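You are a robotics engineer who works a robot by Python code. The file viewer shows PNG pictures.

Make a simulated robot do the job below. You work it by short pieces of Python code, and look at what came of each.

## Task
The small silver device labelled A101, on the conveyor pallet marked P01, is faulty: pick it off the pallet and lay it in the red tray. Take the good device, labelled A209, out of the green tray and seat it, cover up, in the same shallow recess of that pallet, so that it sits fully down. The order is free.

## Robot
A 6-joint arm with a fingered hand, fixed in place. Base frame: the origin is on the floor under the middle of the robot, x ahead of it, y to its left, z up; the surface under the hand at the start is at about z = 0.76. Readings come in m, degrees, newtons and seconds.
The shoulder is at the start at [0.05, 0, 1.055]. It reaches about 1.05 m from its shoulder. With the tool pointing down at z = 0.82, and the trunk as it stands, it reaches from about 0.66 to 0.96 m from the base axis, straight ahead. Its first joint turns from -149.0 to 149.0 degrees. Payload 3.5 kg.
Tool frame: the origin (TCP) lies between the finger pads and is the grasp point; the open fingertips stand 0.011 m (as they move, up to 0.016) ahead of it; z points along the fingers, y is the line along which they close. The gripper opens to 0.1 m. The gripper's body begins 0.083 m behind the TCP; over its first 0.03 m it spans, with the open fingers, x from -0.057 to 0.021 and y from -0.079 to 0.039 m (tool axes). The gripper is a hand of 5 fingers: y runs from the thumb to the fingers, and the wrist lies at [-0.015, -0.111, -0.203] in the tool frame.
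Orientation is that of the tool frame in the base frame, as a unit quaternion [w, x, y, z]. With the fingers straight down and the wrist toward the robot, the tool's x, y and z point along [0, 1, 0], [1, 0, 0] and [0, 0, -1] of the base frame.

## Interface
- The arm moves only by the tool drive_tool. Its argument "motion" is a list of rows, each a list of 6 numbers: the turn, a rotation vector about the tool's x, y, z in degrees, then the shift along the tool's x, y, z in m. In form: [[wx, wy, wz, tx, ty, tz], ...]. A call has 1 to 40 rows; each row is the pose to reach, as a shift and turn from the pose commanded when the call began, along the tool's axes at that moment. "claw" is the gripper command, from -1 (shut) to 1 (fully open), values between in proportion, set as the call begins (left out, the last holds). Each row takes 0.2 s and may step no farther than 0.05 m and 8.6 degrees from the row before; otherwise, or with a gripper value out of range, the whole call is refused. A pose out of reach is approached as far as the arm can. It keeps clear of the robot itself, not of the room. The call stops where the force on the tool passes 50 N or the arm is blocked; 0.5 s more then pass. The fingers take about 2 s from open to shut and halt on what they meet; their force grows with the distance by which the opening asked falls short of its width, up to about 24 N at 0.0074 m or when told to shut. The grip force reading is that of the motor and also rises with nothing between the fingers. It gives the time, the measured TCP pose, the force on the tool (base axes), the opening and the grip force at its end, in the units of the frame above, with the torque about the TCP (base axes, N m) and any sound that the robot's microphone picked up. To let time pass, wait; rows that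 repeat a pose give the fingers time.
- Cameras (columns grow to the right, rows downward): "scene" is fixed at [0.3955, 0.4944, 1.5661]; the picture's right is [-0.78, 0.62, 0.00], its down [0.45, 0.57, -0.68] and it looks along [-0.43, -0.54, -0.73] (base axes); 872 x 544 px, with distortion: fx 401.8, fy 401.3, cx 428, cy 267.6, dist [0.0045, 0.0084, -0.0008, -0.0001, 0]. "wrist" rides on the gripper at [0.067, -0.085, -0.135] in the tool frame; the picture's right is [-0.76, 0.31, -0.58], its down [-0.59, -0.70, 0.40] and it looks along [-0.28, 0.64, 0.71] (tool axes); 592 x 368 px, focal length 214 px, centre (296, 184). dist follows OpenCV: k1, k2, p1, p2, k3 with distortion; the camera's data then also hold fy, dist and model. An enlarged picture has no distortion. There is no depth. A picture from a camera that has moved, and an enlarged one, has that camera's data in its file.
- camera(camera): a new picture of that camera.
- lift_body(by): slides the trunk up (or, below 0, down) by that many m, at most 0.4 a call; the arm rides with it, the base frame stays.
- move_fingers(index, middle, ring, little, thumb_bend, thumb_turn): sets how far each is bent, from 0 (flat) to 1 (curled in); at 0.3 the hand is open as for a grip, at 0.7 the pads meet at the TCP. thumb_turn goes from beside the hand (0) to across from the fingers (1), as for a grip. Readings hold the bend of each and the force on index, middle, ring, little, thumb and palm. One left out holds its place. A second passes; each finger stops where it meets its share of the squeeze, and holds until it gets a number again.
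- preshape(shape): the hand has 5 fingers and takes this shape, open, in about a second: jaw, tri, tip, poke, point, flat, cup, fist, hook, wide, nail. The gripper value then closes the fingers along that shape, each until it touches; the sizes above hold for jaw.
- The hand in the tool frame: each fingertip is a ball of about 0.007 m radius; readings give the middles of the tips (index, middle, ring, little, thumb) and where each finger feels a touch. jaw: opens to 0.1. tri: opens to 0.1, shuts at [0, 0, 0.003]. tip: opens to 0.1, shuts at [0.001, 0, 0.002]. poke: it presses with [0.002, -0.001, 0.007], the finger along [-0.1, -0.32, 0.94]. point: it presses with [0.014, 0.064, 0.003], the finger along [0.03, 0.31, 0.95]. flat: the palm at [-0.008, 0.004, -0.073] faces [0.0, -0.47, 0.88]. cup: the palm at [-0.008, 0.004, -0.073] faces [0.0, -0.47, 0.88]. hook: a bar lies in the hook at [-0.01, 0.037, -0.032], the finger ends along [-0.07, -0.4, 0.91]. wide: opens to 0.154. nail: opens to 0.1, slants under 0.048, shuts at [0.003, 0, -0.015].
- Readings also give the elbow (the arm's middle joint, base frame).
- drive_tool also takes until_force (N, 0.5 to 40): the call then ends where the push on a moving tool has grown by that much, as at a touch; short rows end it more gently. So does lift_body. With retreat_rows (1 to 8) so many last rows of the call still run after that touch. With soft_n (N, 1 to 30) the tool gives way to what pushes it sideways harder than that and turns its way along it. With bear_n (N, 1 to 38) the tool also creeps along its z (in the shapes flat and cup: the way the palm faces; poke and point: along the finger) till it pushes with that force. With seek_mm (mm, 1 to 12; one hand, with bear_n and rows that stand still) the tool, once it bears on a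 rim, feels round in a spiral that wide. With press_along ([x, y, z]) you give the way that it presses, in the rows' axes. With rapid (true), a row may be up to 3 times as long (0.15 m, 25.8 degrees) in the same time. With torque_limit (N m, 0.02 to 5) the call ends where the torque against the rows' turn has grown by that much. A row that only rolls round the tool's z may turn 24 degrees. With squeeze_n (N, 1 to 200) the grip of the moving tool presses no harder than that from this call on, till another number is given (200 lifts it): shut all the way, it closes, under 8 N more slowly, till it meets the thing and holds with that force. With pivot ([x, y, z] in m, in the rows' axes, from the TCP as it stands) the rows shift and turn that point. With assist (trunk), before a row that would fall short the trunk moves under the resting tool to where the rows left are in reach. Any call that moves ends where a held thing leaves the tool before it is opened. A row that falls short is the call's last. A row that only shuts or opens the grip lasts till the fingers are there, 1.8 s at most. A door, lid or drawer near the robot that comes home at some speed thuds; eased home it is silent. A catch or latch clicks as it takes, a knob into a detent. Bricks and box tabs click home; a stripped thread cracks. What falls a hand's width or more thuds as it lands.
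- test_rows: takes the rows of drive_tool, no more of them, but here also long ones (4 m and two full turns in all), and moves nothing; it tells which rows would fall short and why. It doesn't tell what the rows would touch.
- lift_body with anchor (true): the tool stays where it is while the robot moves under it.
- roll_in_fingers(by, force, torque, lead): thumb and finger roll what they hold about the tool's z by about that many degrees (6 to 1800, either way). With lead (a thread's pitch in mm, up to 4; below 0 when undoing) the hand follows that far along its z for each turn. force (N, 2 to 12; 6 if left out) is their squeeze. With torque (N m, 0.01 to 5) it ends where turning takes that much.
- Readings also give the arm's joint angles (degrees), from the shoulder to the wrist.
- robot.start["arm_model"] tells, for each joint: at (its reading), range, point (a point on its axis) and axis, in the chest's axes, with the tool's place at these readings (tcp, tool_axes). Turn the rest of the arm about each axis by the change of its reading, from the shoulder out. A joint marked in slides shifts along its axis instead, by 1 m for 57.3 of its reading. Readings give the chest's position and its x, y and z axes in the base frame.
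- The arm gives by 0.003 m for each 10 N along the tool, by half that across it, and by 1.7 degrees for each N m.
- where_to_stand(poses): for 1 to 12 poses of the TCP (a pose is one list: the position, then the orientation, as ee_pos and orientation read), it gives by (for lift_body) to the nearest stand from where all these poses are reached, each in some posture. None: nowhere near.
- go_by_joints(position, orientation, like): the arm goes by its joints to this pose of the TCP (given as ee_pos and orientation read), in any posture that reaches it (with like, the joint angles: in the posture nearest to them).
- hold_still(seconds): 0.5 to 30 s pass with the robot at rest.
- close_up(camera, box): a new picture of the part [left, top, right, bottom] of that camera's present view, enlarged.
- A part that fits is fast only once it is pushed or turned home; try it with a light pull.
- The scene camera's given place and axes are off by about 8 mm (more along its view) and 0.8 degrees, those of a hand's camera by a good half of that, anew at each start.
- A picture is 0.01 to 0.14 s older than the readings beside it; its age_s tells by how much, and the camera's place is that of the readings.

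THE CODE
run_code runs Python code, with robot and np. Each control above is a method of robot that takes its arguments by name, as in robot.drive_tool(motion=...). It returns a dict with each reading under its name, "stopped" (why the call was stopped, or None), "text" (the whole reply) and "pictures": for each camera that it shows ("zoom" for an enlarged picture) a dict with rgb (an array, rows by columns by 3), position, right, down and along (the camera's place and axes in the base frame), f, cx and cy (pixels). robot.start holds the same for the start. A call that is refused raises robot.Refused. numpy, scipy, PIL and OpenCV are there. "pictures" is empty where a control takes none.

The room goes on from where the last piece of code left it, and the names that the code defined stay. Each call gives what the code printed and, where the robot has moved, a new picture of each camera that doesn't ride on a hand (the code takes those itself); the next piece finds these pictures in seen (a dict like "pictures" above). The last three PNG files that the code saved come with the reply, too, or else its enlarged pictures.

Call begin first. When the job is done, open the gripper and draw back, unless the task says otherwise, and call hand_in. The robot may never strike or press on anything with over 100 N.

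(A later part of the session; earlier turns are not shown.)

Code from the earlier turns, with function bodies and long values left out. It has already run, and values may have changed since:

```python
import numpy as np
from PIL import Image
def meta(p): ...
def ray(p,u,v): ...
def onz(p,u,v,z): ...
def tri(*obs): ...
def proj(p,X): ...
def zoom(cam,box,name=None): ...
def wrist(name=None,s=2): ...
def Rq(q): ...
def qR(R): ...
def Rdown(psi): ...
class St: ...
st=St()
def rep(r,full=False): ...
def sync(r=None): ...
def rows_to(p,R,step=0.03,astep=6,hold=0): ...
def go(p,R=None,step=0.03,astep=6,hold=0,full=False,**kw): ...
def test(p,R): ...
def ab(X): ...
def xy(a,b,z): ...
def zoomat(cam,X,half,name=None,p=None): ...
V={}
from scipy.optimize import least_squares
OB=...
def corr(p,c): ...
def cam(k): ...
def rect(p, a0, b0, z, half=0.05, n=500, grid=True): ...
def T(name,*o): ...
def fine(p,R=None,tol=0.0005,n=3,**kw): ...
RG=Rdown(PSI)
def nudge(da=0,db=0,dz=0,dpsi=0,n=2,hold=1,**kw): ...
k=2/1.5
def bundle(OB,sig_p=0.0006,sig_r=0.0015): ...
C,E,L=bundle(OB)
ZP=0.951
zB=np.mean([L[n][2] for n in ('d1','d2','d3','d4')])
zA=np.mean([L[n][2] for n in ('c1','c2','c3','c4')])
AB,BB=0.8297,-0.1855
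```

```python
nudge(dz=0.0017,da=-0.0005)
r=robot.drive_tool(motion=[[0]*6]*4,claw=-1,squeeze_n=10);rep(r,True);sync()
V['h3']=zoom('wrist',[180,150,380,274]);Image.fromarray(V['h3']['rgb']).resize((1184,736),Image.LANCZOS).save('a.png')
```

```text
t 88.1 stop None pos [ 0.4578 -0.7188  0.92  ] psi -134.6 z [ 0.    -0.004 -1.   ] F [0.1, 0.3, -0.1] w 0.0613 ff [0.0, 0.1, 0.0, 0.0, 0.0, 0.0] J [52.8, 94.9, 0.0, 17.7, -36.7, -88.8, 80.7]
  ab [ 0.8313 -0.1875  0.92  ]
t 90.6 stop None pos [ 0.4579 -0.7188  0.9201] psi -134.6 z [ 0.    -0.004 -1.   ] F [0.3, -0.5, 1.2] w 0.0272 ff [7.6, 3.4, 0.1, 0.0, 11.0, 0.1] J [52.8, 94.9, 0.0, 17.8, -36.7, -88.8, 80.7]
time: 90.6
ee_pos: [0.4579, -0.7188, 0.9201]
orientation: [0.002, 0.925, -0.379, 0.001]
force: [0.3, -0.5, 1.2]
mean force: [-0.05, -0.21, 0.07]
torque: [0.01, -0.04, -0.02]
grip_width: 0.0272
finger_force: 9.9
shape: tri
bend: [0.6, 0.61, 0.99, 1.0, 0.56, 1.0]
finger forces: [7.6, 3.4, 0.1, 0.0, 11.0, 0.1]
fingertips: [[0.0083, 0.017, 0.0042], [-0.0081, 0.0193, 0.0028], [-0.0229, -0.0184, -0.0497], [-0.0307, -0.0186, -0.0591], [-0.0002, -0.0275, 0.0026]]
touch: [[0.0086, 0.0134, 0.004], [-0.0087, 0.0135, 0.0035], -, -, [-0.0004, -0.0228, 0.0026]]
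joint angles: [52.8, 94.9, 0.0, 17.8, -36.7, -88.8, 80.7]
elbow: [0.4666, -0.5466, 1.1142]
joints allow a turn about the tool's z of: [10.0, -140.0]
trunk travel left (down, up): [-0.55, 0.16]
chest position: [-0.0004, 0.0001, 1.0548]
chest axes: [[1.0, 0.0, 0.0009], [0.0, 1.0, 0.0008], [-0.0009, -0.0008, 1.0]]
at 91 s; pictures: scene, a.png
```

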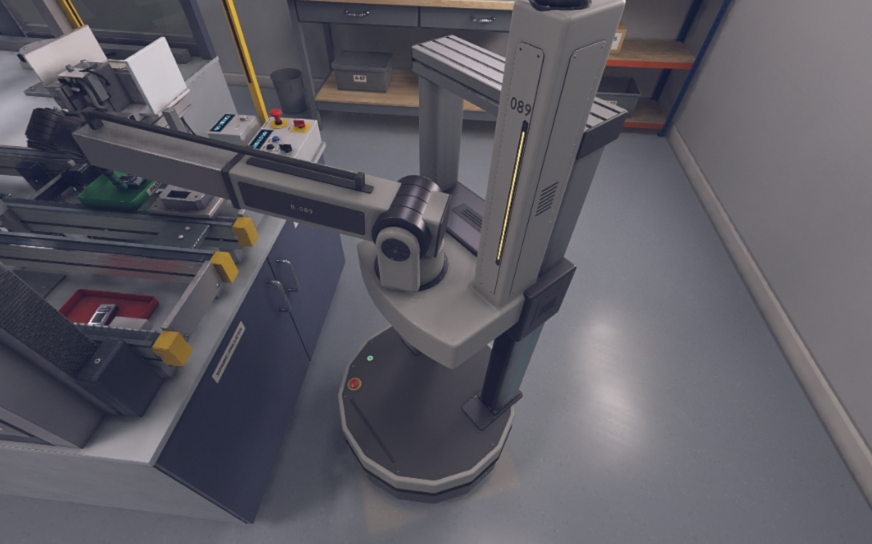

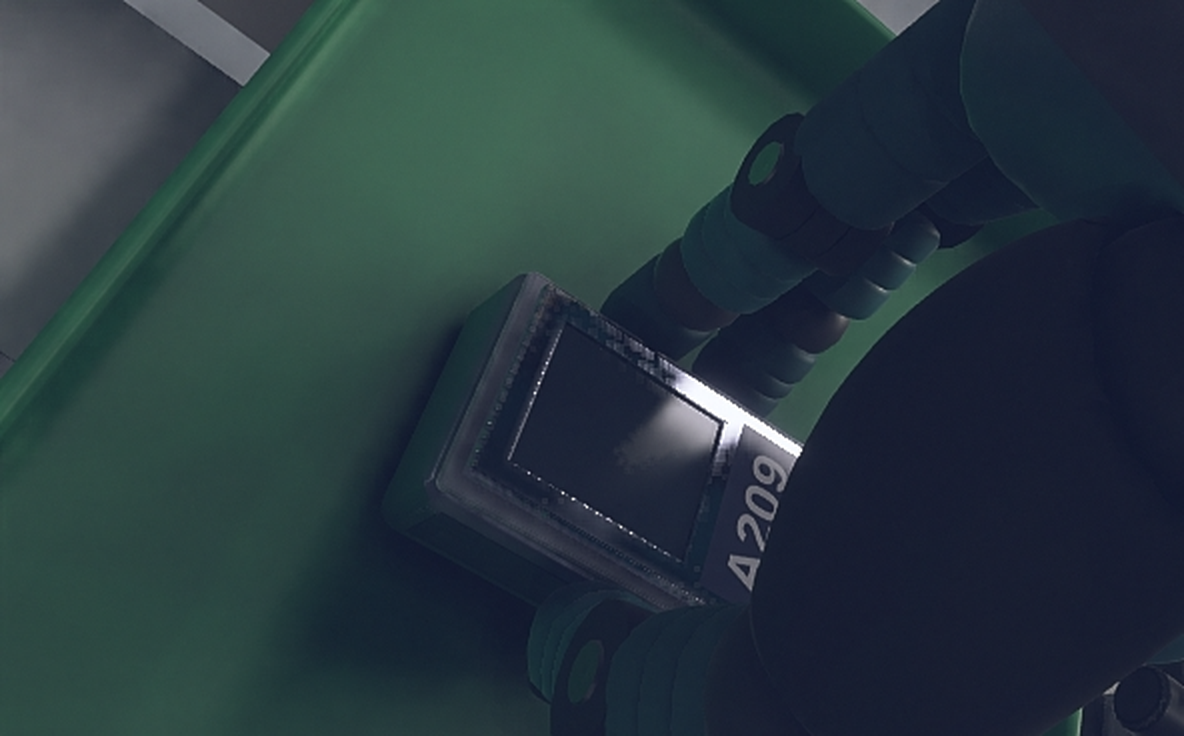

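```python
im0=rect(cam('h3'),0.83,-0.184,zB)
pose_h3=(np.array(st.last['ee_pos']),Rq(st.last['orientation']))
nudge(dz=0.015,n=6,until_force=8)
V['h4']=zoom('wrist',[180,150,380,274]);Image.fromarray(V['h4']['rgb']).resize((1184,736),Image.LANCZOS).save('a.png')
dz=st.last['ee_pos'][2]-pose_h3[0][2]
Image.fromarray(np.hstack([im0,rect(cam('h4'),0.83,-0.184,zB+dz)])).save('b.png')
print(st.last['text'])
zoomat('scene',xy(AB,BB,0.95),50,'c.png')
```

```text
t 92.2 stop None pos [ 0.4567 -0.7178  0.9351] psi -134.6 z [ 0.    -0.004 -1.   ] F [-0.4, -0.3, 0.1] w 0.0273 ff [7.6, 3.4, 0.0, 0.0, 10.7, 0.1] J [52.8, 96.0, 0.0, 17.8, -36.7, -89.6, 80.1]
  ab [ 0.8298 -0.1875  0.9351]
time: 92.2
ee_pos: [0.4567, -0.7178, 0.9351]
orientation: [0.002, 0.925, -0.379, 0.001]
force: [-0.4, -0.3, 0.1]
torque: [0.03, -0.01, -0.02]
grip_width: 0.0273
finger_force: 10.2
shape: tri
bend: [0.6, 0.61, 1.0, 1.0, 0.55, 1.0]
finger forces: [7.6, 3.4, 0.0, 0.0, 10.7, 0.1]
fingertips: [[0.0083, 0.017, 0.0042], [-0.0081, 0.0193, 0.0028], [-0.0228, -0.0199, -0.0549], [-0.0315, -0.017, -0.063], [-0.0002, -0.0275, 0.0026]]
touch: [[0.009, 0.0134, 0.0035], [-0.0093, 0.0143, 0.0035], -, -, [0.0002, -0.0229, 0.0032]]
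joint angles: [52.8, 96.0, 0.0, 17.8, -36.7, -89.6, 80.1]
elbow: [0.4658, -0.55, 1.1261]
joints allow a turn about the tool's z of: [10.0, -140.0]
trunk travel left (down, up): [-0.55, 0.16]
chest position: [-0.0004, 0.0001, 1.0548]
chest axes: [[1.0, 0.0, 0.0009], [0.0, 1.0, 0.0008], [-0.0009, -0.0008, 1.0]]
at 92 s; pictures: scene, a.png, b.png, c.png
```

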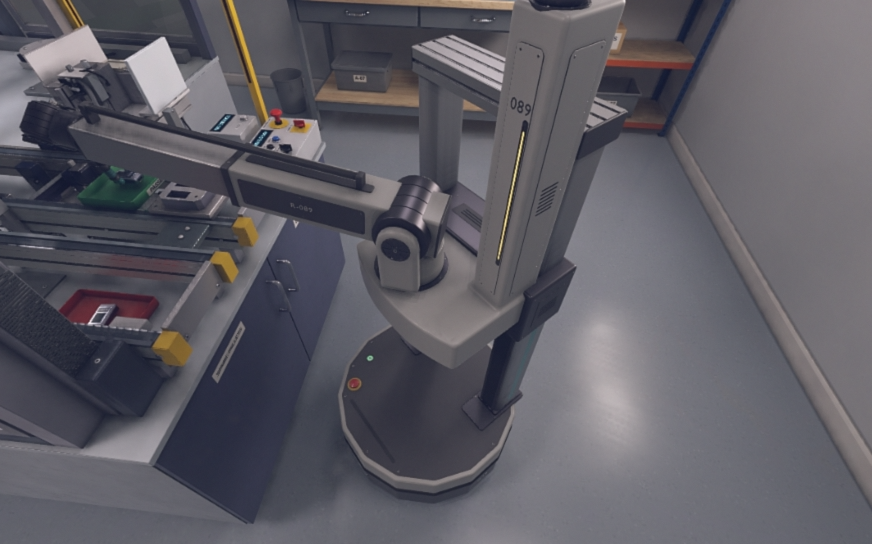

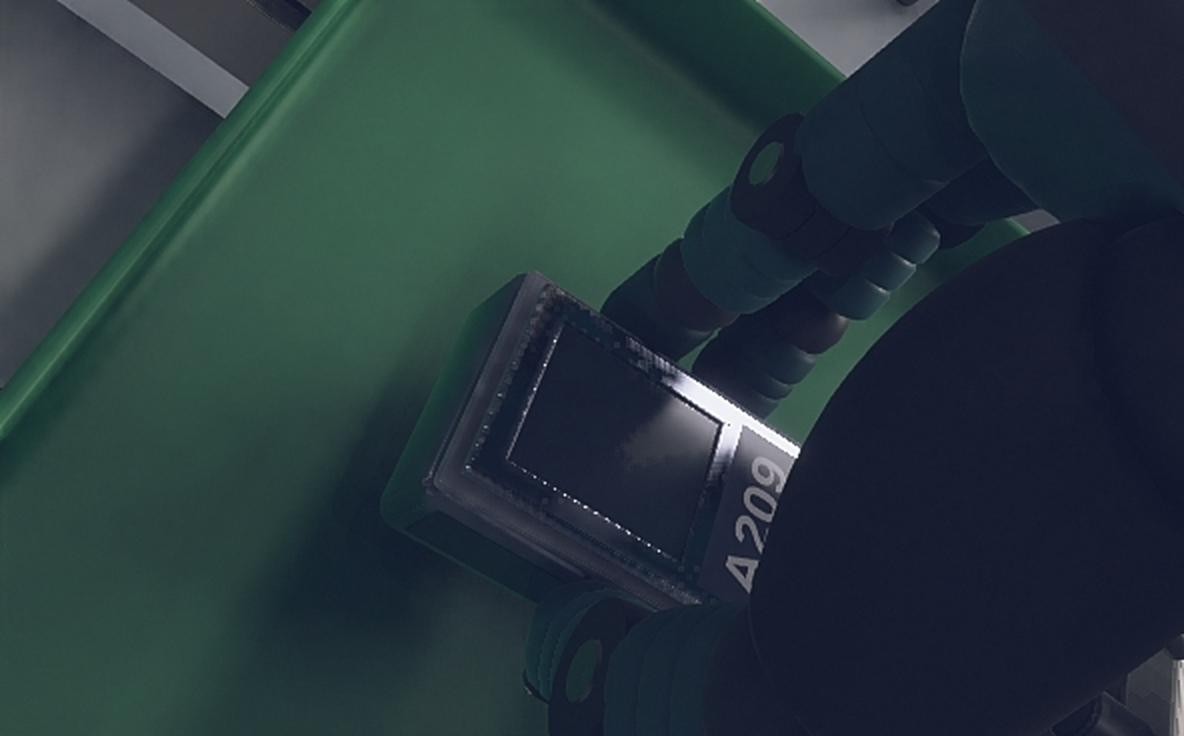

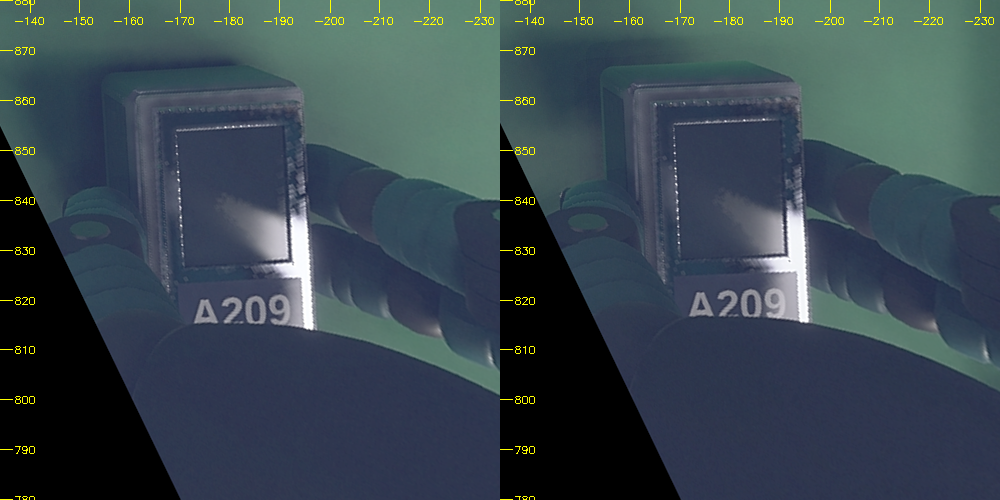

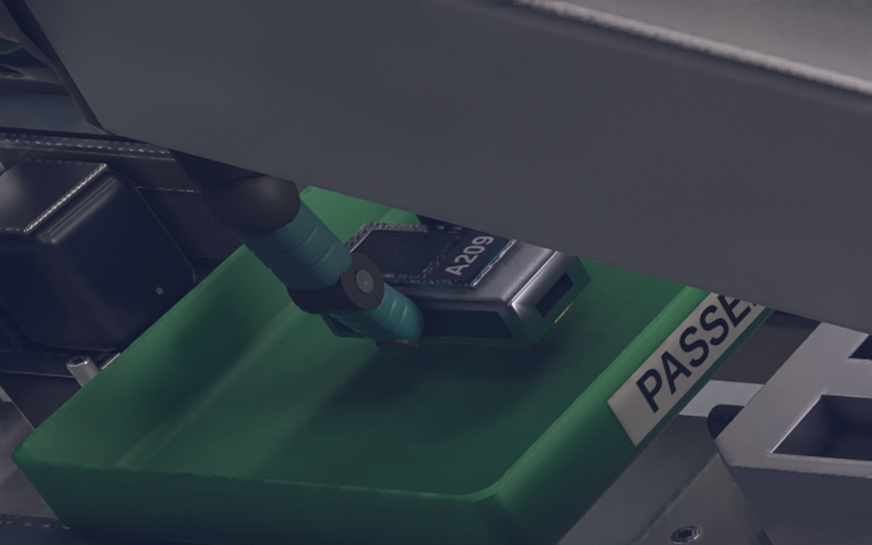

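```python
AR,BR=0.6077,-0.2285
RP=Rdown(-137.8)
go(xy(0.828,-0.187,1.01),RG,step=0.012)
go(xy(AR+0.0005,BR-0.0055,1.01),RP,step=0.015,hold=1)
sync()
go(xy(AR+0.0005,BR-0.0055,0.98),RP,step=0.005,hold=2,until_force=3)
print(ab(st.last['ee_pos']))
V['h5']=zoom('wrist',[180,150,380,274]);Image.fromarray(V['h5']['rgb']).resize((1184,736),Image.LANCZOS).save('a.png')
pose_h5=(np.array(st.last['ee_pos']),Rq(st.last['orientation']))
zoomat('scene',xy(AR,BR,0.99),50,'b.png')
```

```text
t 94.0 stop None pos [ 0.4569 -0.7167  1.0096] psi -135.0 z [ 0. -0. -1.] F [0.0, -0.4, 0.2] w 0.0275 ff [8.1, 3.0, 0.1, 0.0, 11.2, 0.0] J [52.8, 101.4, 0.0, 18.5, -36.8, -94.4, 76.9]
t 97.4 stop None pos [ 0.2682 -0.5936  1.0089] psi -137.9 z [ 0.003  0.003 -1.   ] F [-0.1, -0.4, 0.4] w 0.0275 ff [7.7, 3.6, 0.0, 0.0, 11.1, 0.0] J [60.2, 105.1, 0.0, 7.2, -35.9, -94.9, 71.2]
t 99.3 stop None pos [ 0.2674 -0.5934  0.9793] psi -137.9 z [-0.001 -0.002 -1.   ] F [0.4, -0.3, -0.5] w 0.0275 ff [7.9, 3.2, 0.1, 0.0, 11.0, 0.0] J [60.2, 102.3, 0.0, 6.8, -36.3, -92.6, 72.8]
[ 0.6079 -0.2326  0.9793]
at 99 s; pictures: scene, a.png, b.png
```

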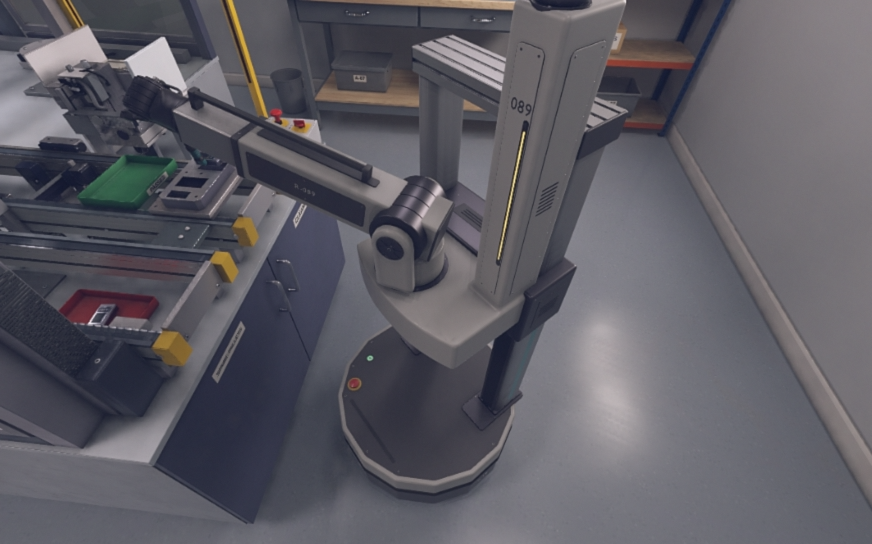

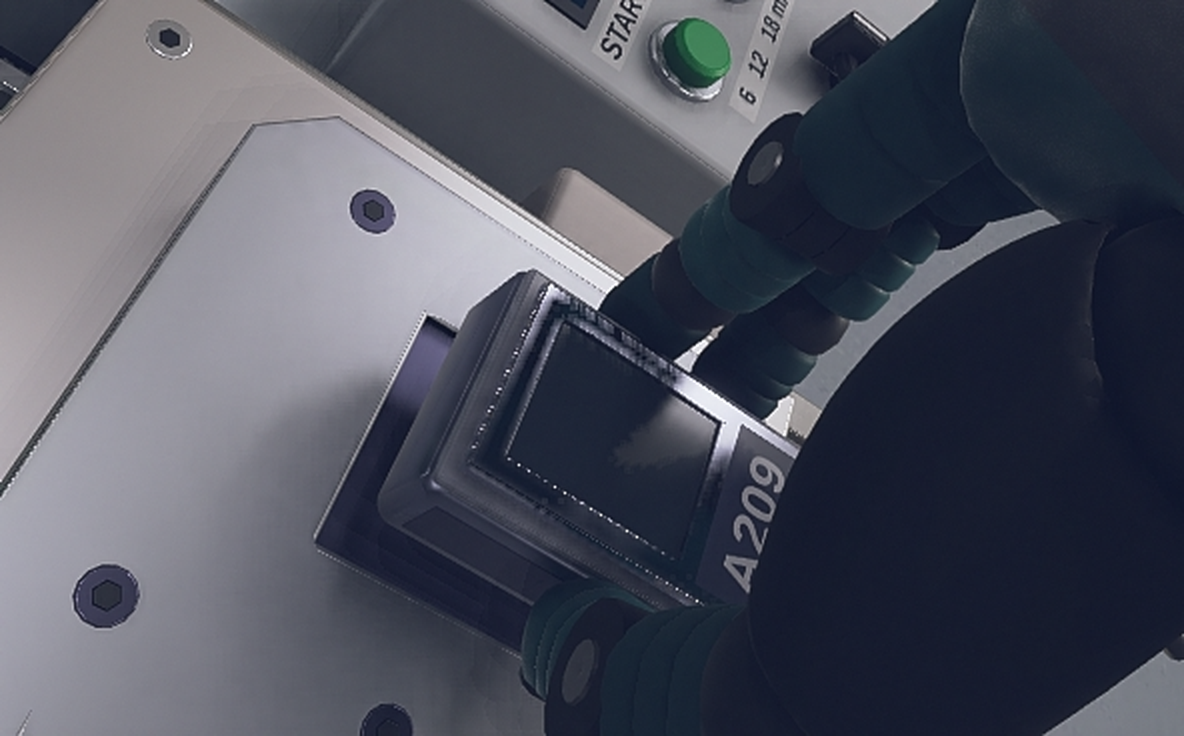

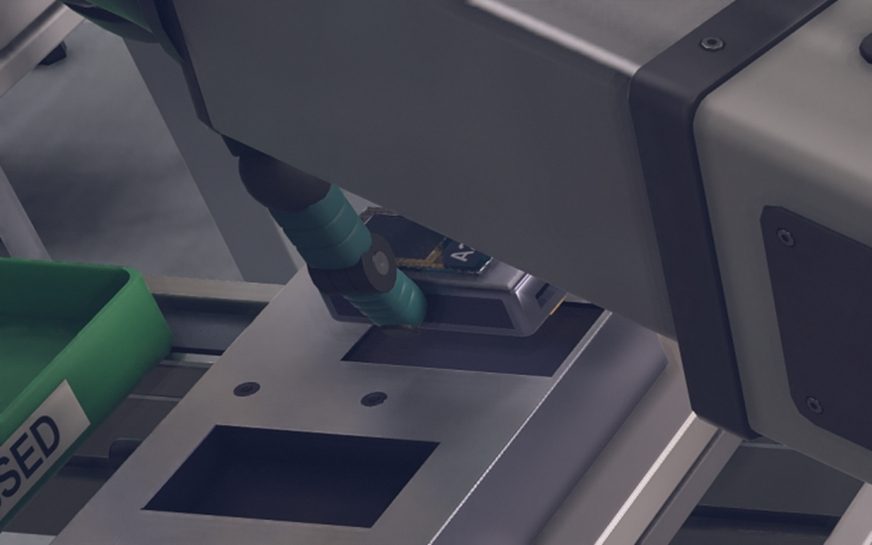

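```python
def locate(p,obs):
    def res(e):
        q=corr(p,C+e)
        return np.r_[np.concatenate([(proj(q,L[n])*2-uv)/1.0 for n,uv in obs.items()]),e[:3]/0.002,e[3:]/0.001]
    s=least_squares(res,np.zeros(6),x_scale=0.001)
    print('cam fix',(s.x*1000).round(1),'res',s.fun[:2*len(obs)].round(1))
    return corr(p,C+s.x)
SCR=np.array([[0.0105+0.0137,0.0107],[0.0105+0.0137,-0.0107],[0.0105-0.0137,-0.0107],[0.0105-0.0137,0.0107]])
def devpose(q,uvs,z0,sz=0.0007):
    def pts(x):
        c,s=np.cos(x[3]),np.sin(x[3])
        return [xy(x[0]+c*u-s*v,x[1]+s*u+c*v,x[2]) for u,v in SCR]
    def res(x): return np.r_[np.concatenate([(proj(q,P)*2-uv)/1.5 for P,uv in zip(pts(x),uvs) if uv is not None]),(x[2]-z0)/sz]
    s=least_squares(res,[AR,BR,z0,0],x_scale=0.001);x=s.x
    print('device centre off: da %.1f db %.1f mm, top z %.4f, yaw %.2f'%((x[0]-AR)*1e3,(x[1]-BR)*1e3,x[2],np.degrees(x[3])),s.fun.round(1))
    return x
q5=locate(V['h5'],dict(s1=(106,596),s3=(373,211),r1=(314,543),r2=(425,313),s2=(386,731)))
z0=pose_h5[0][2]+(zB-0.9193)+(q5['position'][2]-corr(V['h5'],C)['position'][2])
print(z0)
x=devpose(q5,[(507,457),(566,321),(723,424),(679,561)],z0)
Image.fromarray(np.hstack([rect(q5,0.61,-0.23,ZP),rect(q5,0.61,-0.23,x[2]),rect(cam('p7'),0.61,-0.23,zA)])).save('a.png')
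```

```text
cam fix [-0.3 -0.1 -0.2  0.6  0.1 -1.3] res [ 0.6 -0.8 -1.  -0.1  0.4  0.3  0.2 -0.9 -0.2  1.5]
0.983370069004478
device centre off: da -0.3 db 0.4 mm, top z 0.9833, yaw -1.02 [ 0.4 -0.3 -0.2 -0.5 -0.7  0.1  0.4  0.7 -0.2]
at 99 s; pictures: a.png
```

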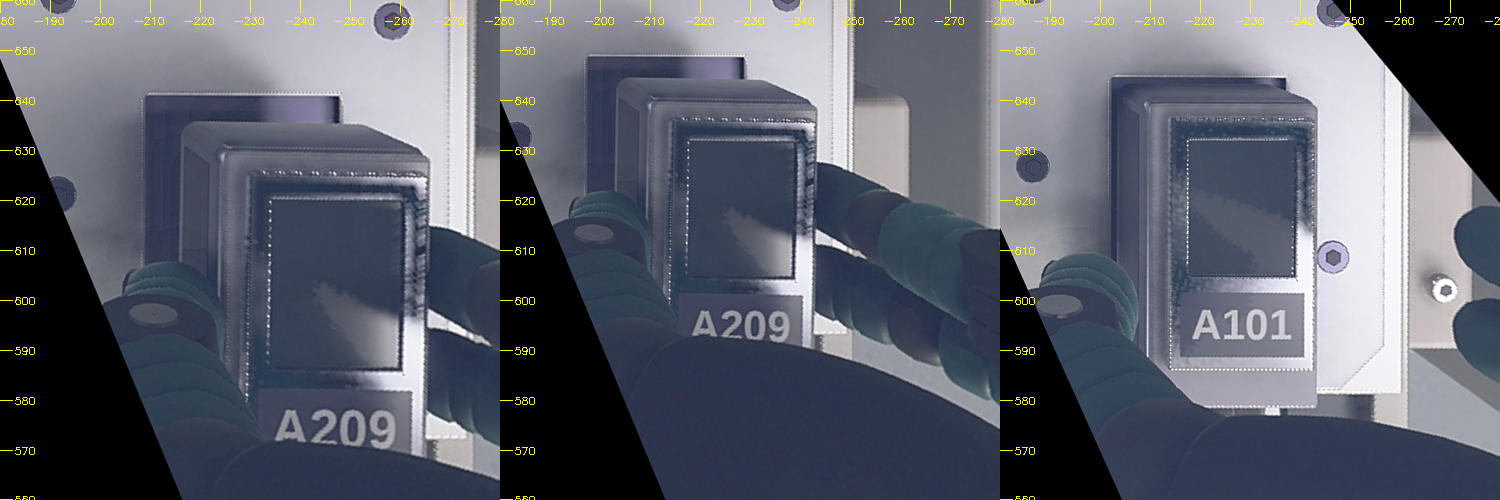

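```python
nudge(da=0.0003,db=-0.0003,dz=-0.008,dpsi=0.9,n=5,hold=2,until_force=2.5)
V['h6']=zoom('wrist',[180,150,380,274]);Image.fromarray(V['h6']['rgb']).resize((1184,736),Image.LANCZOS).save('a.png')
zoomat('scene',xy(AR,BR,0.99),50,'b.png')
```

```text
t 100.9 stop None pos [ 0.2679 -0.5951  0.9733] psi -137.4 z [-0.002  0.001 -1.   ] F [-0.3, -0.2, 0.0] w 0.0275 ff [7.3, 3.3, 0.1, 0.1, 10.7, 0.1] J [60.3, 101.7, 0.0, 6.8, -36.1, -91.7, 72.7]
  ab [ 0.6094 -0.2335  0.9733]
at 101 s; pictures: scene, a.png, b.png
```

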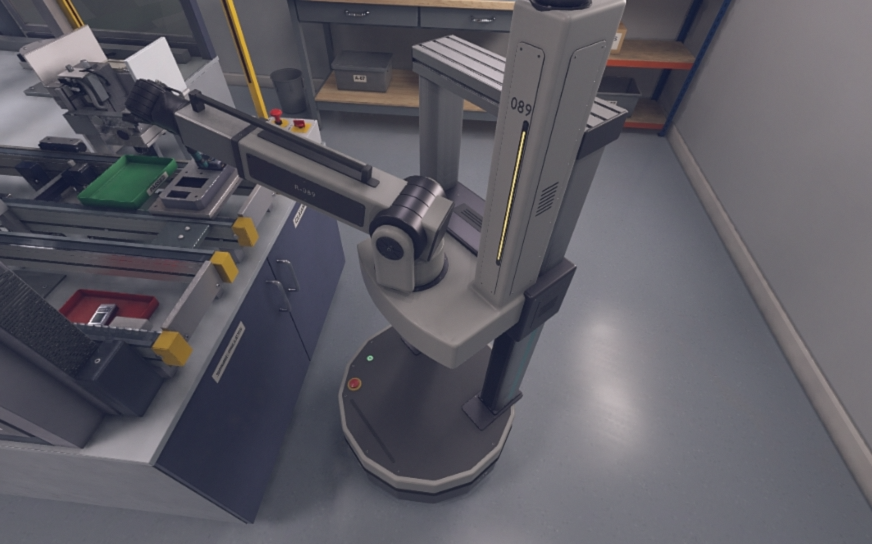

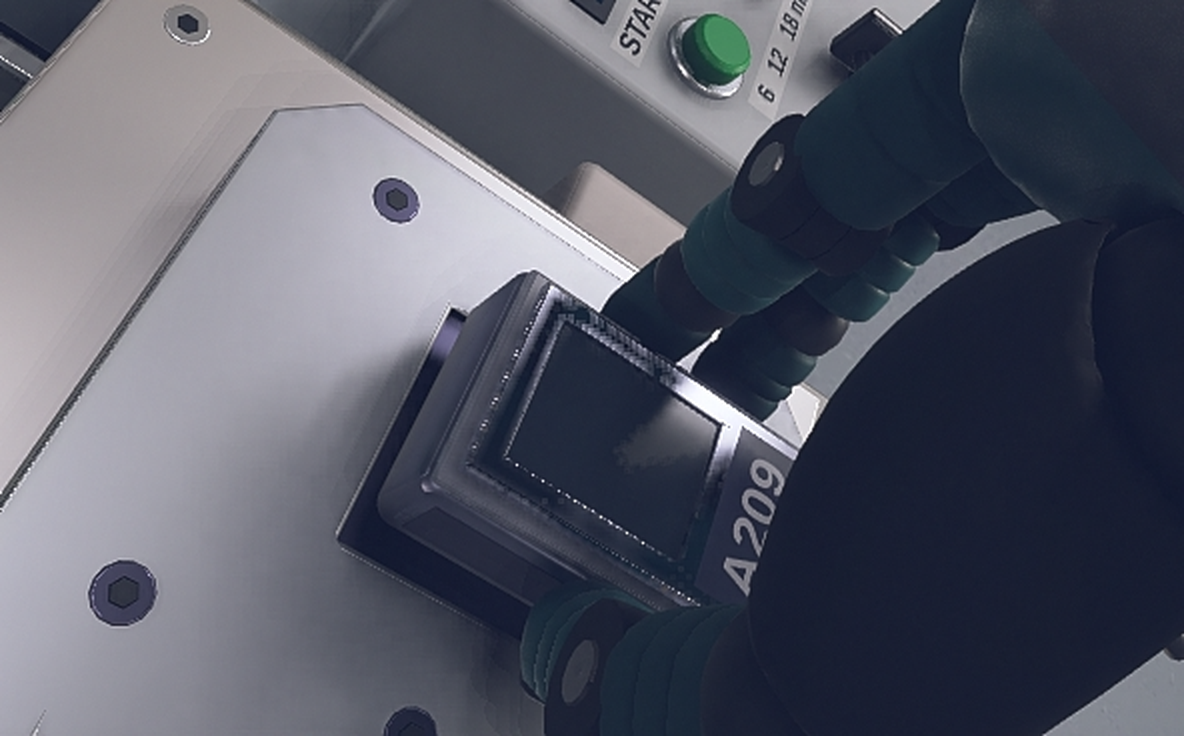

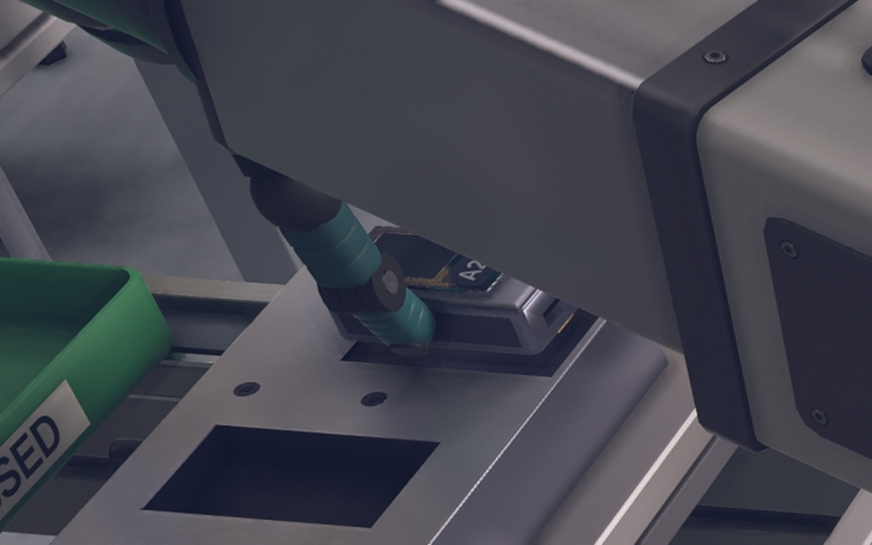

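```python
q6=locate(V['h6'],dict(s1=(123,592),s3=(396,200),r1=(336,540),r2=(449,305)))
z0=st.last['ee_pos'][2]+(zB-0.9193)+(q6['position'][2]-corr(V['h6'],C)['position'][2]);print(z0)
x=devpose(q6,[(506,458),(566,321),(723,425),(678,562)],z0)
```

```text
cam fix [-0.3 -0.2 -0.1 -0.2  0.3 -0.4] res [-0.2 -0.3 -0.5  0.3  0.2  0.5  0.4 -0.5]
0.9762201909317919
device centre off: da 0.7 db -0.6 mm, top z 0.9762, yaw -0.61 [ 0.6 -0.6 -0.4 -0.1 -1.   0.1  0.6  0.7  0. ]
at 101 s; pictures: none, as the robot has not moved
```

```python
nudge(da=-0.0006,db=0.0005,dz=-0.001,dpsi=0.5,n=2,hold=1,until_force=2.5)
r=nudge(dz=-0.010,n=14,hold=0,until_force=3)
print(r['text'])
V['h7']=zoom('wrist',[180,150,380,274]);Image.fromarray(V['h7']['rgb']).resize((1184,736),Image.LANCZOS).save('a.png')
zoomat('scene',xy(AR,BR,0.99),50,'b.png')
```

```text
t 101.7 stop None pos [ 0.2669 -0.5952  0.9723] psi -136.9 z [ 0.001  0.002 -1.   ] F [-0.1, 0.1, -0.8] w 0.0275 ff [7.3, 3.3, 0.1, 0.0, 10.7, 0.0] J [60.3, 101.7, 0.0, 6.6, -35.9, -91.4, 72.3]
  ab [ 0.6088 -0.2343  0.9723]
t 104.7 stop stopped in row 12: the force on the tool changed by as much as was asked; the commanded pose now lies on the row's line, as far along as the tool got pos [ 0.2661 -0.5932  0.9661] psi -136.9 z [ 0.001  0.002 -1.   ] F [0.4, 0.2, 1.2] w 0.0275 ff [7.5, 3.2, 0.0, 0.1, 10.7, 0.1] J [60.3, 101.0, 0.0, 6.5, -35.9, -90.9, 72.7]
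  ab [ 0.6068 -0.2334  0.9661]
time: 104.7
ee_pos: [0.2661, -0.5932, 0.9661]
orientation: [-0.001, 0.917, -0.398, 0.0]
force: [0.4, 0.2, 1.2]
torque: [-0.01, -0.04, -0.05]
grip_width: 0.0275
finger_force: 9.9
shape: tri
bend: [0.6, 0.61, 1.0, 1.0, 0.55, 1.0]
finger forces: [7.5, 3.2, 0.0, 0.1, 10.7, 0.1]
fingertips: [[0.0083, 0.017, 0.0042], [-0.0093, 0.0179, 0.0031], [-0.0228, -0.0199, -0.0549], [-0.0315, -0.017, -0.063], [0.0, -0.028, 0.0032]]
touch: [[0.0087, 0.0135, 0.0038], [-0.0091, 0.0132, 0.0024], -, -, [0.0003, -0.0225, 0.0032]]
joint angles: [60.3, 101.0, 0.0, 6.5, -35.9, -90.9, 72.7]
elbow: [0.2894, -0.4235, 1.1493]
joints allow a turn about the tool's z of: [40.0, -120.0]
trunk travel left (down, up): [-0.55, 0.16]
chest position: [-0.0008, 0.0004, 1.0548]
chest axes: [[1.0, 0.0, 0.0013], [0.0, 1.0, 0.0005], [-0.0013, -0.0005, 1.0]]
stopped in row 12: the force on the tool changed by as much as was asked; the commanded pose now lies on the row's line, as far along as the tool got
at 105 s; pictures: scene, a.png, b.png
```

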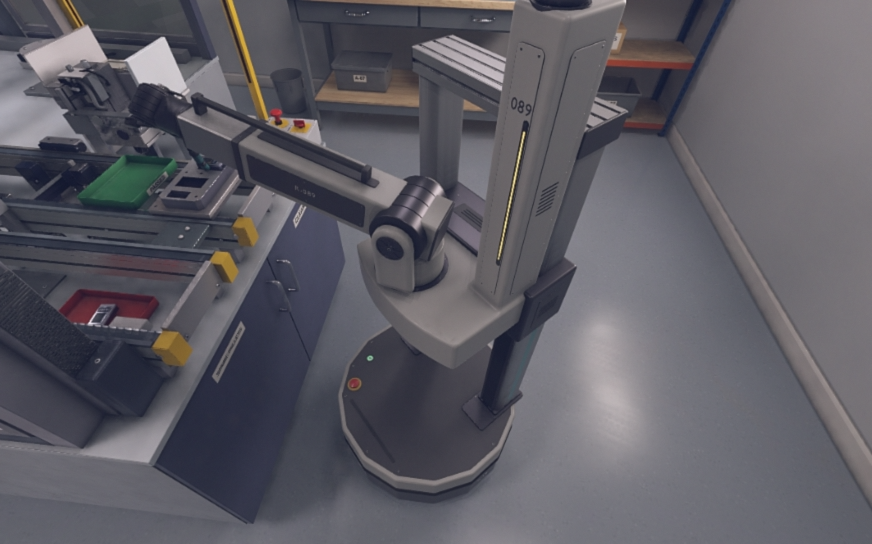

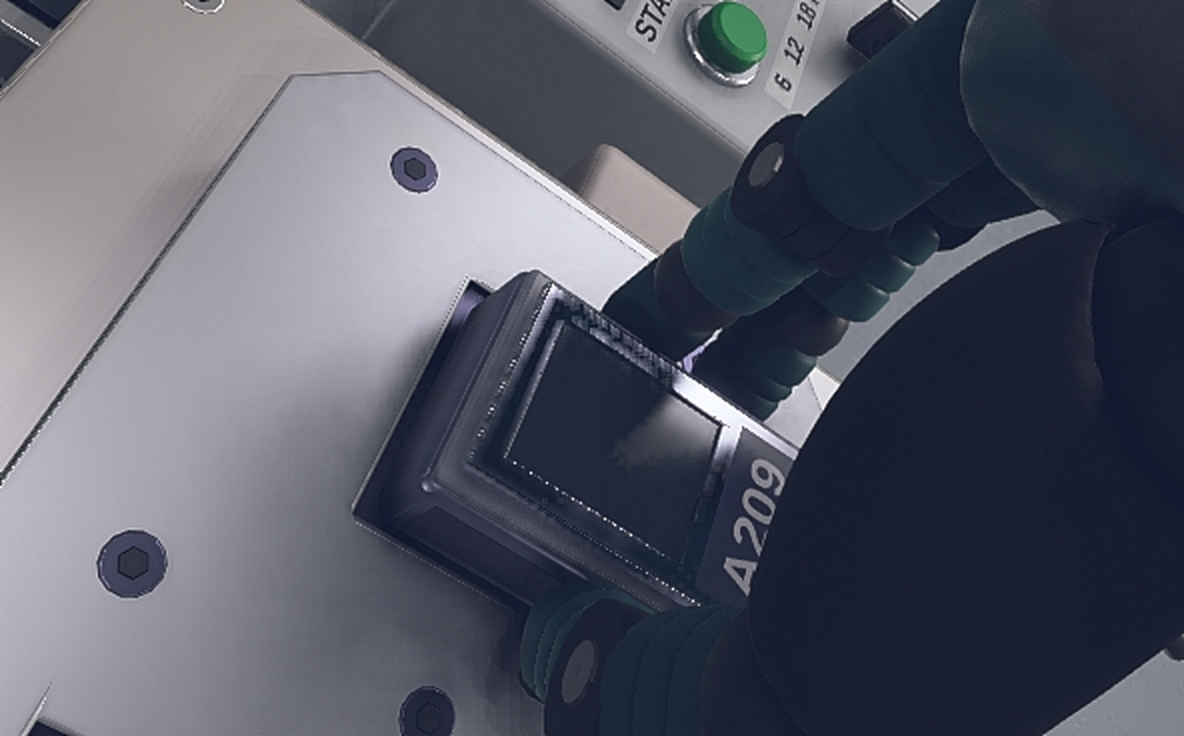

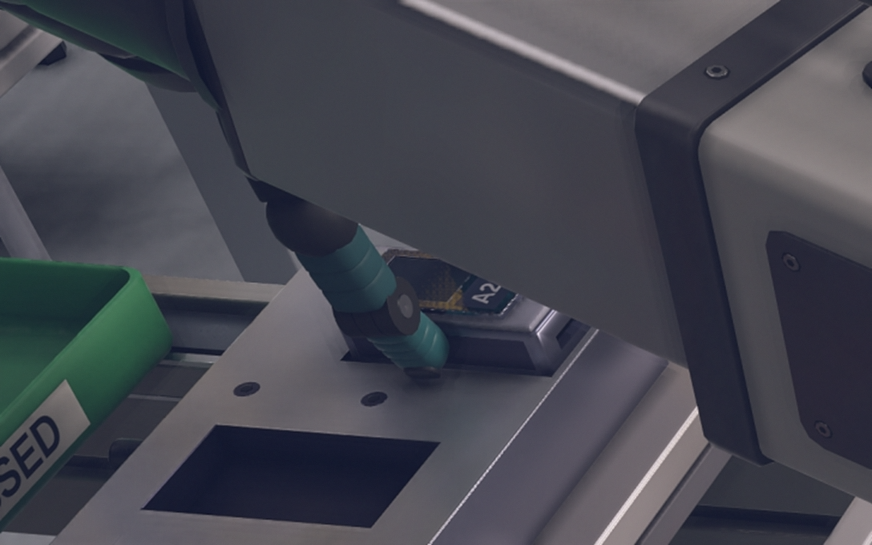

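```python
q7=locate(V['h7'],dict(s1=(132,563),s3=(414,170),r1=(352,513),r2=(469,277),s2=(428,717)))
z0=st.last['ee_pos'][2]+(zB-0.9193)+(q7['position'][2]-corr(V['h7'],C)['position'][2]);print(z0)
x=devpose(q7,[(506,458),(566,321),(723,425),(678,562)],z0)
r=robot.drive_tool(motion=[[0]*6]*4,claw=0.2);rep(r);sync()
nudge(dz=0.024,n=6,hold=1,until_force=5)
go(xy(0.6084,-0.2293,0.9903),RG,step=0.005,hold=2)
V['f1']=zoomat('wrist',xy(0.6081,-0.2288,0.9643),80,'a.png')
go(xy(0.61,-0.23,1.07),RG,step=0.02)
go(xy(0.58,-0.25,1.08),Rdown(-46),hold=2)
V['f2']=zoomat('wrist',xy(AR,BR,0.96),70,'b.png')
SF=zoom('scene',[160,140,260,202],'c.png')
```

```text
cam fix [ 0.5  0.1  0.3  0.8  0.4 -1.7] res [ 0.8 -0.3 -0.2 -1.   0.6  1.4 -0.3 -0.9 -1.   0.6]
0.9704510309467841
device centre off: da -0.3 db 0.7 mm, top z 0.9696, yaw -0.17 [-0.1 -0.6 -0.6 -0.8 -0.2 -0.1  1.1  1.3 -1.2]
t 106.7 stop None pos [ 0.266  -0.5932  0.9657] psi -136.9 z [ 0.001  0.002 -1.   ] F [0.2, 0.5, 0.2] w 0.06 ff [0.0, 0.1, 0.0, 0.1, 0.1, 0.0] J [60.3, 101.0, 0.0, 6.5, -35.9, -90.8, 72.7]
t 108.3 stop None pos [ 0.2675 -0.5943  0.989 ] psi -136.9 z [ 0.001  0.002 -1.   ] F [1.1, -1.1, -0.3] w 0.06 ff [0.0, 0.0, 0.1, 0.0, 0.0, 0.0] J [60.3, 103.2, 0.0, 6.9, -36.0, -92.7, 71.4]
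  ab [ 0.6086 -0.2332  0.989 ]
t 109.1 stop None pos [ 0.2685 -0.591   0.991 ] psi -134.5 z [-0.002 -0.004 -1.   ] F [-0.3, -0.7, -0.3] w 0.06 ff [0.0, 0.0, 0.0, 0.0, 0.0, 0.0] J [60.1, 103.5, 0.0, 6.5, -35.7, -91.6, 69.6]
t 110.5 stop None pos [ 0.2712 -0.5929  1.0714] psi -134.6 z [-0.002 -0.004 -1.   ] F [0.3, -0.2, 0.1] w 0.06 ff [0.1, 0.0, 0.0, 0.0, 0.1, 0.0] J [60.0, 110.7, 0.0, 8.0, -36.1, -97.5, 65.4]
t 113.9 stop None pos [ 0.2353 -0.5853  1.0802] psi -45.6 z [-0.002 -0.005 -1.   ] F [-0.3, 0.2, 0.2] w 0.06 ff [0.0, 0.1, 0.1, 0.1, 0.1, 0.0] J [79.2, 113.5, 0.0, 5.3, 19.4, -81.6, -31.0]
at 114 s; pictures: scene, a.png, b.png, c.png
```

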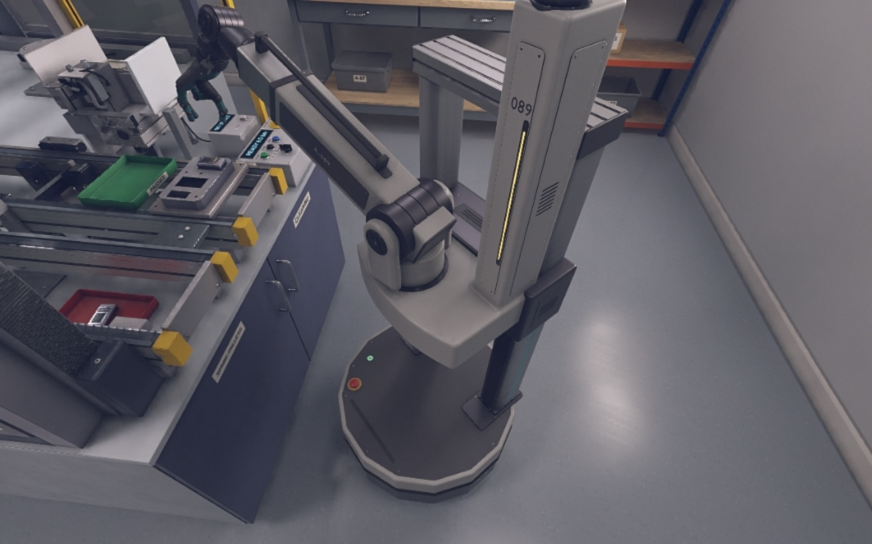

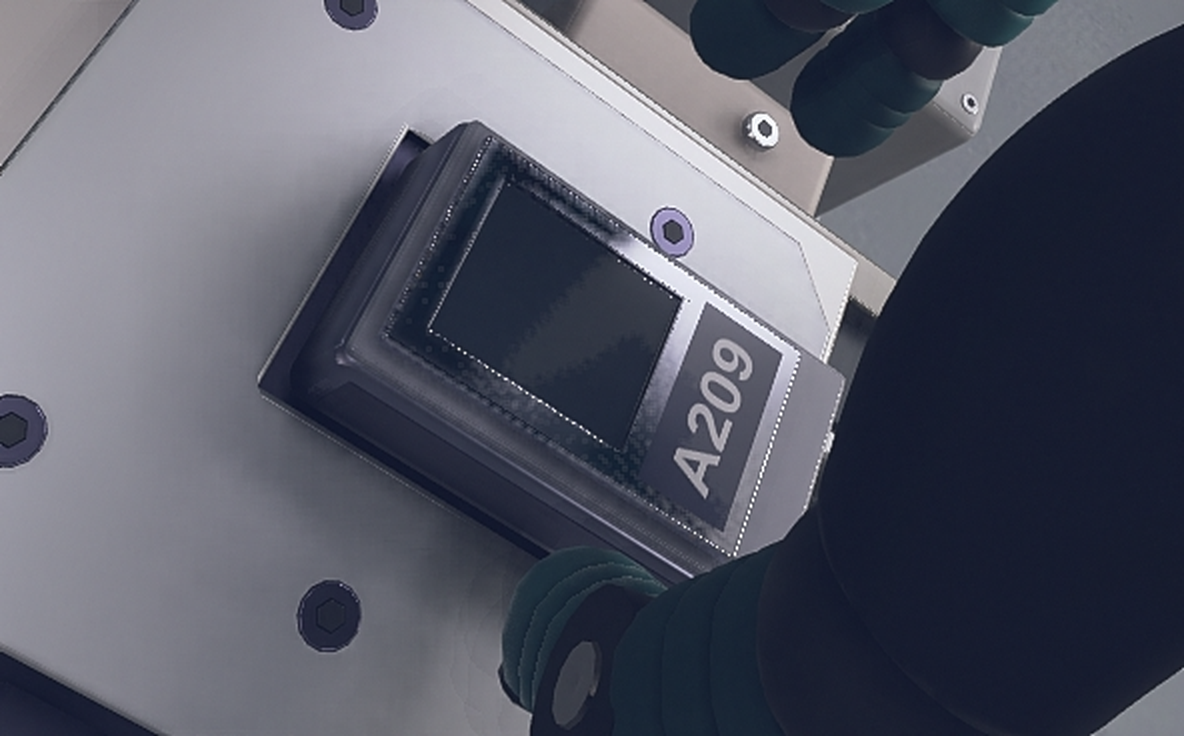

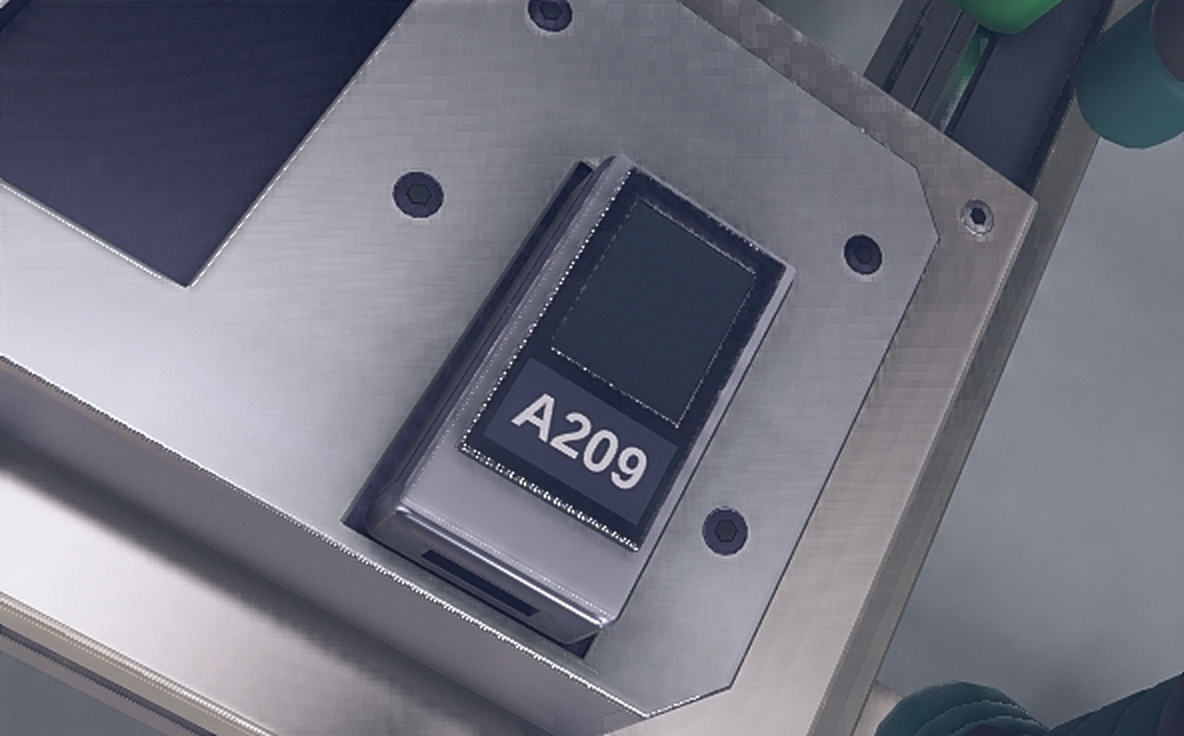

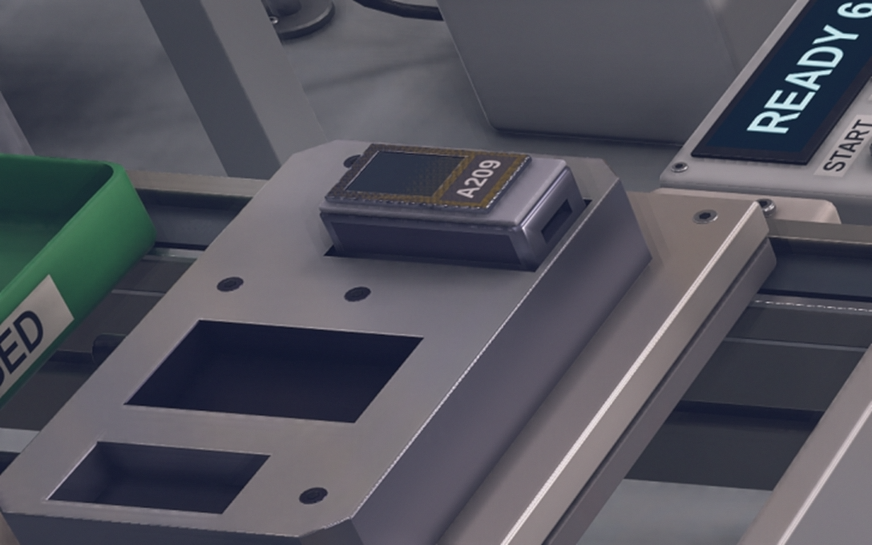

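```python
qf1=locate(V['f1'],dict(s1=(11,430),s2=(329,615),s3=(352,5),s4=(672,231),r1=(257,388),r2=(406,125)))
qf2=locate(V['f2'],dict(s1=(550,12),s2=(418,194),s3=(862,254),s4=(725,531),r4=(340,523),r3=(586,659),q3=(187,288)))
for n,u1,u2 in zip(('c1','c2','c3','c4'),[(429,332),(505,181),(684,299),(621,452)],[(638,198),(757,272),(678,428),(553,350)]):
    P,e=tri((qf1,u1[0]/2,u1[1]/2),(qf2,u2[0]/2,u2[1]/2));print(n,ab(P),'A101 was',ab(L[n]),e)
go(xy(0.57,-0.18,1.17),Rdown(-46))
go(xy(0.55,0.0,1.19),Rdown(-20),claw=1,hold=4)
robot.hold_still(seconds=2)
wrist('a.png')
zoom('scene',[0,110,340,360],'b.png')
```

```text
cam fix [-1.2 -1.2  0.1 -0.6  0.7 -1.1] res [-0.8  0.3  0.2 -0.1 -1.2 -1.  -0.4  1.1  1.1 -0.8  0.9  0.8]
cam fix [ 1.2 -0.6  0.2 -0.1 -0.4  0.6] res [-0.1 -0.5  0.3  0.7  0.2 -0.  -0.5 -0.3  3.5  0.4 -1.8  0.2 -1.6 -0.6]
c1 [ 0.631  -0.2174  0.9691] A101 was [ 0.6319 -0.2175  0.9694] [0.0001, 0.0001]
c2 [ 0.6314 -0.2389  0.9693] A101 was [ 0.6318 -0.2391  0.9688] [0.0003, 0.0003]
c3 [ 0.6035 -0.2398  0.9686] A101 was [ 0.6045 -0.2393  0.969 ] [0.0001, 0.0001]
c4 [ 0.6036 -0.2183  0.9684] A101 was [ 0.6046 -0.2181  0.9686] [0.0002, 0.0002]
t 115.3 stop None pos [ 0.2777 -0.5299  1.1689] psi -45.7 z [-0.001 -0.007 -1.   ] F [-0.3, 0.6, -0.2] w 0.06 ff [0.0, 0.0, 0.0, 0.0, 0.0, 0.0] J [72.9, 123.5, 0.0, 5.5, 15.7, -89.5, -22.6]
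t 118.2 stop None pos [ 0.388  -0.3874  1.1881] psi -19.8 z [-0.001 -0.006 -1.   ] F [0.6, 0.0, -0.6] w 0.0993 ff [0.1, 0.0, 0.0, 0.0, 0.1, 0.0] J [57.6, 128.1, 0.0, 3.7, 21.4, -96.7, -29.3]
at 120 s; pictures: scene, a.png, b.png
```

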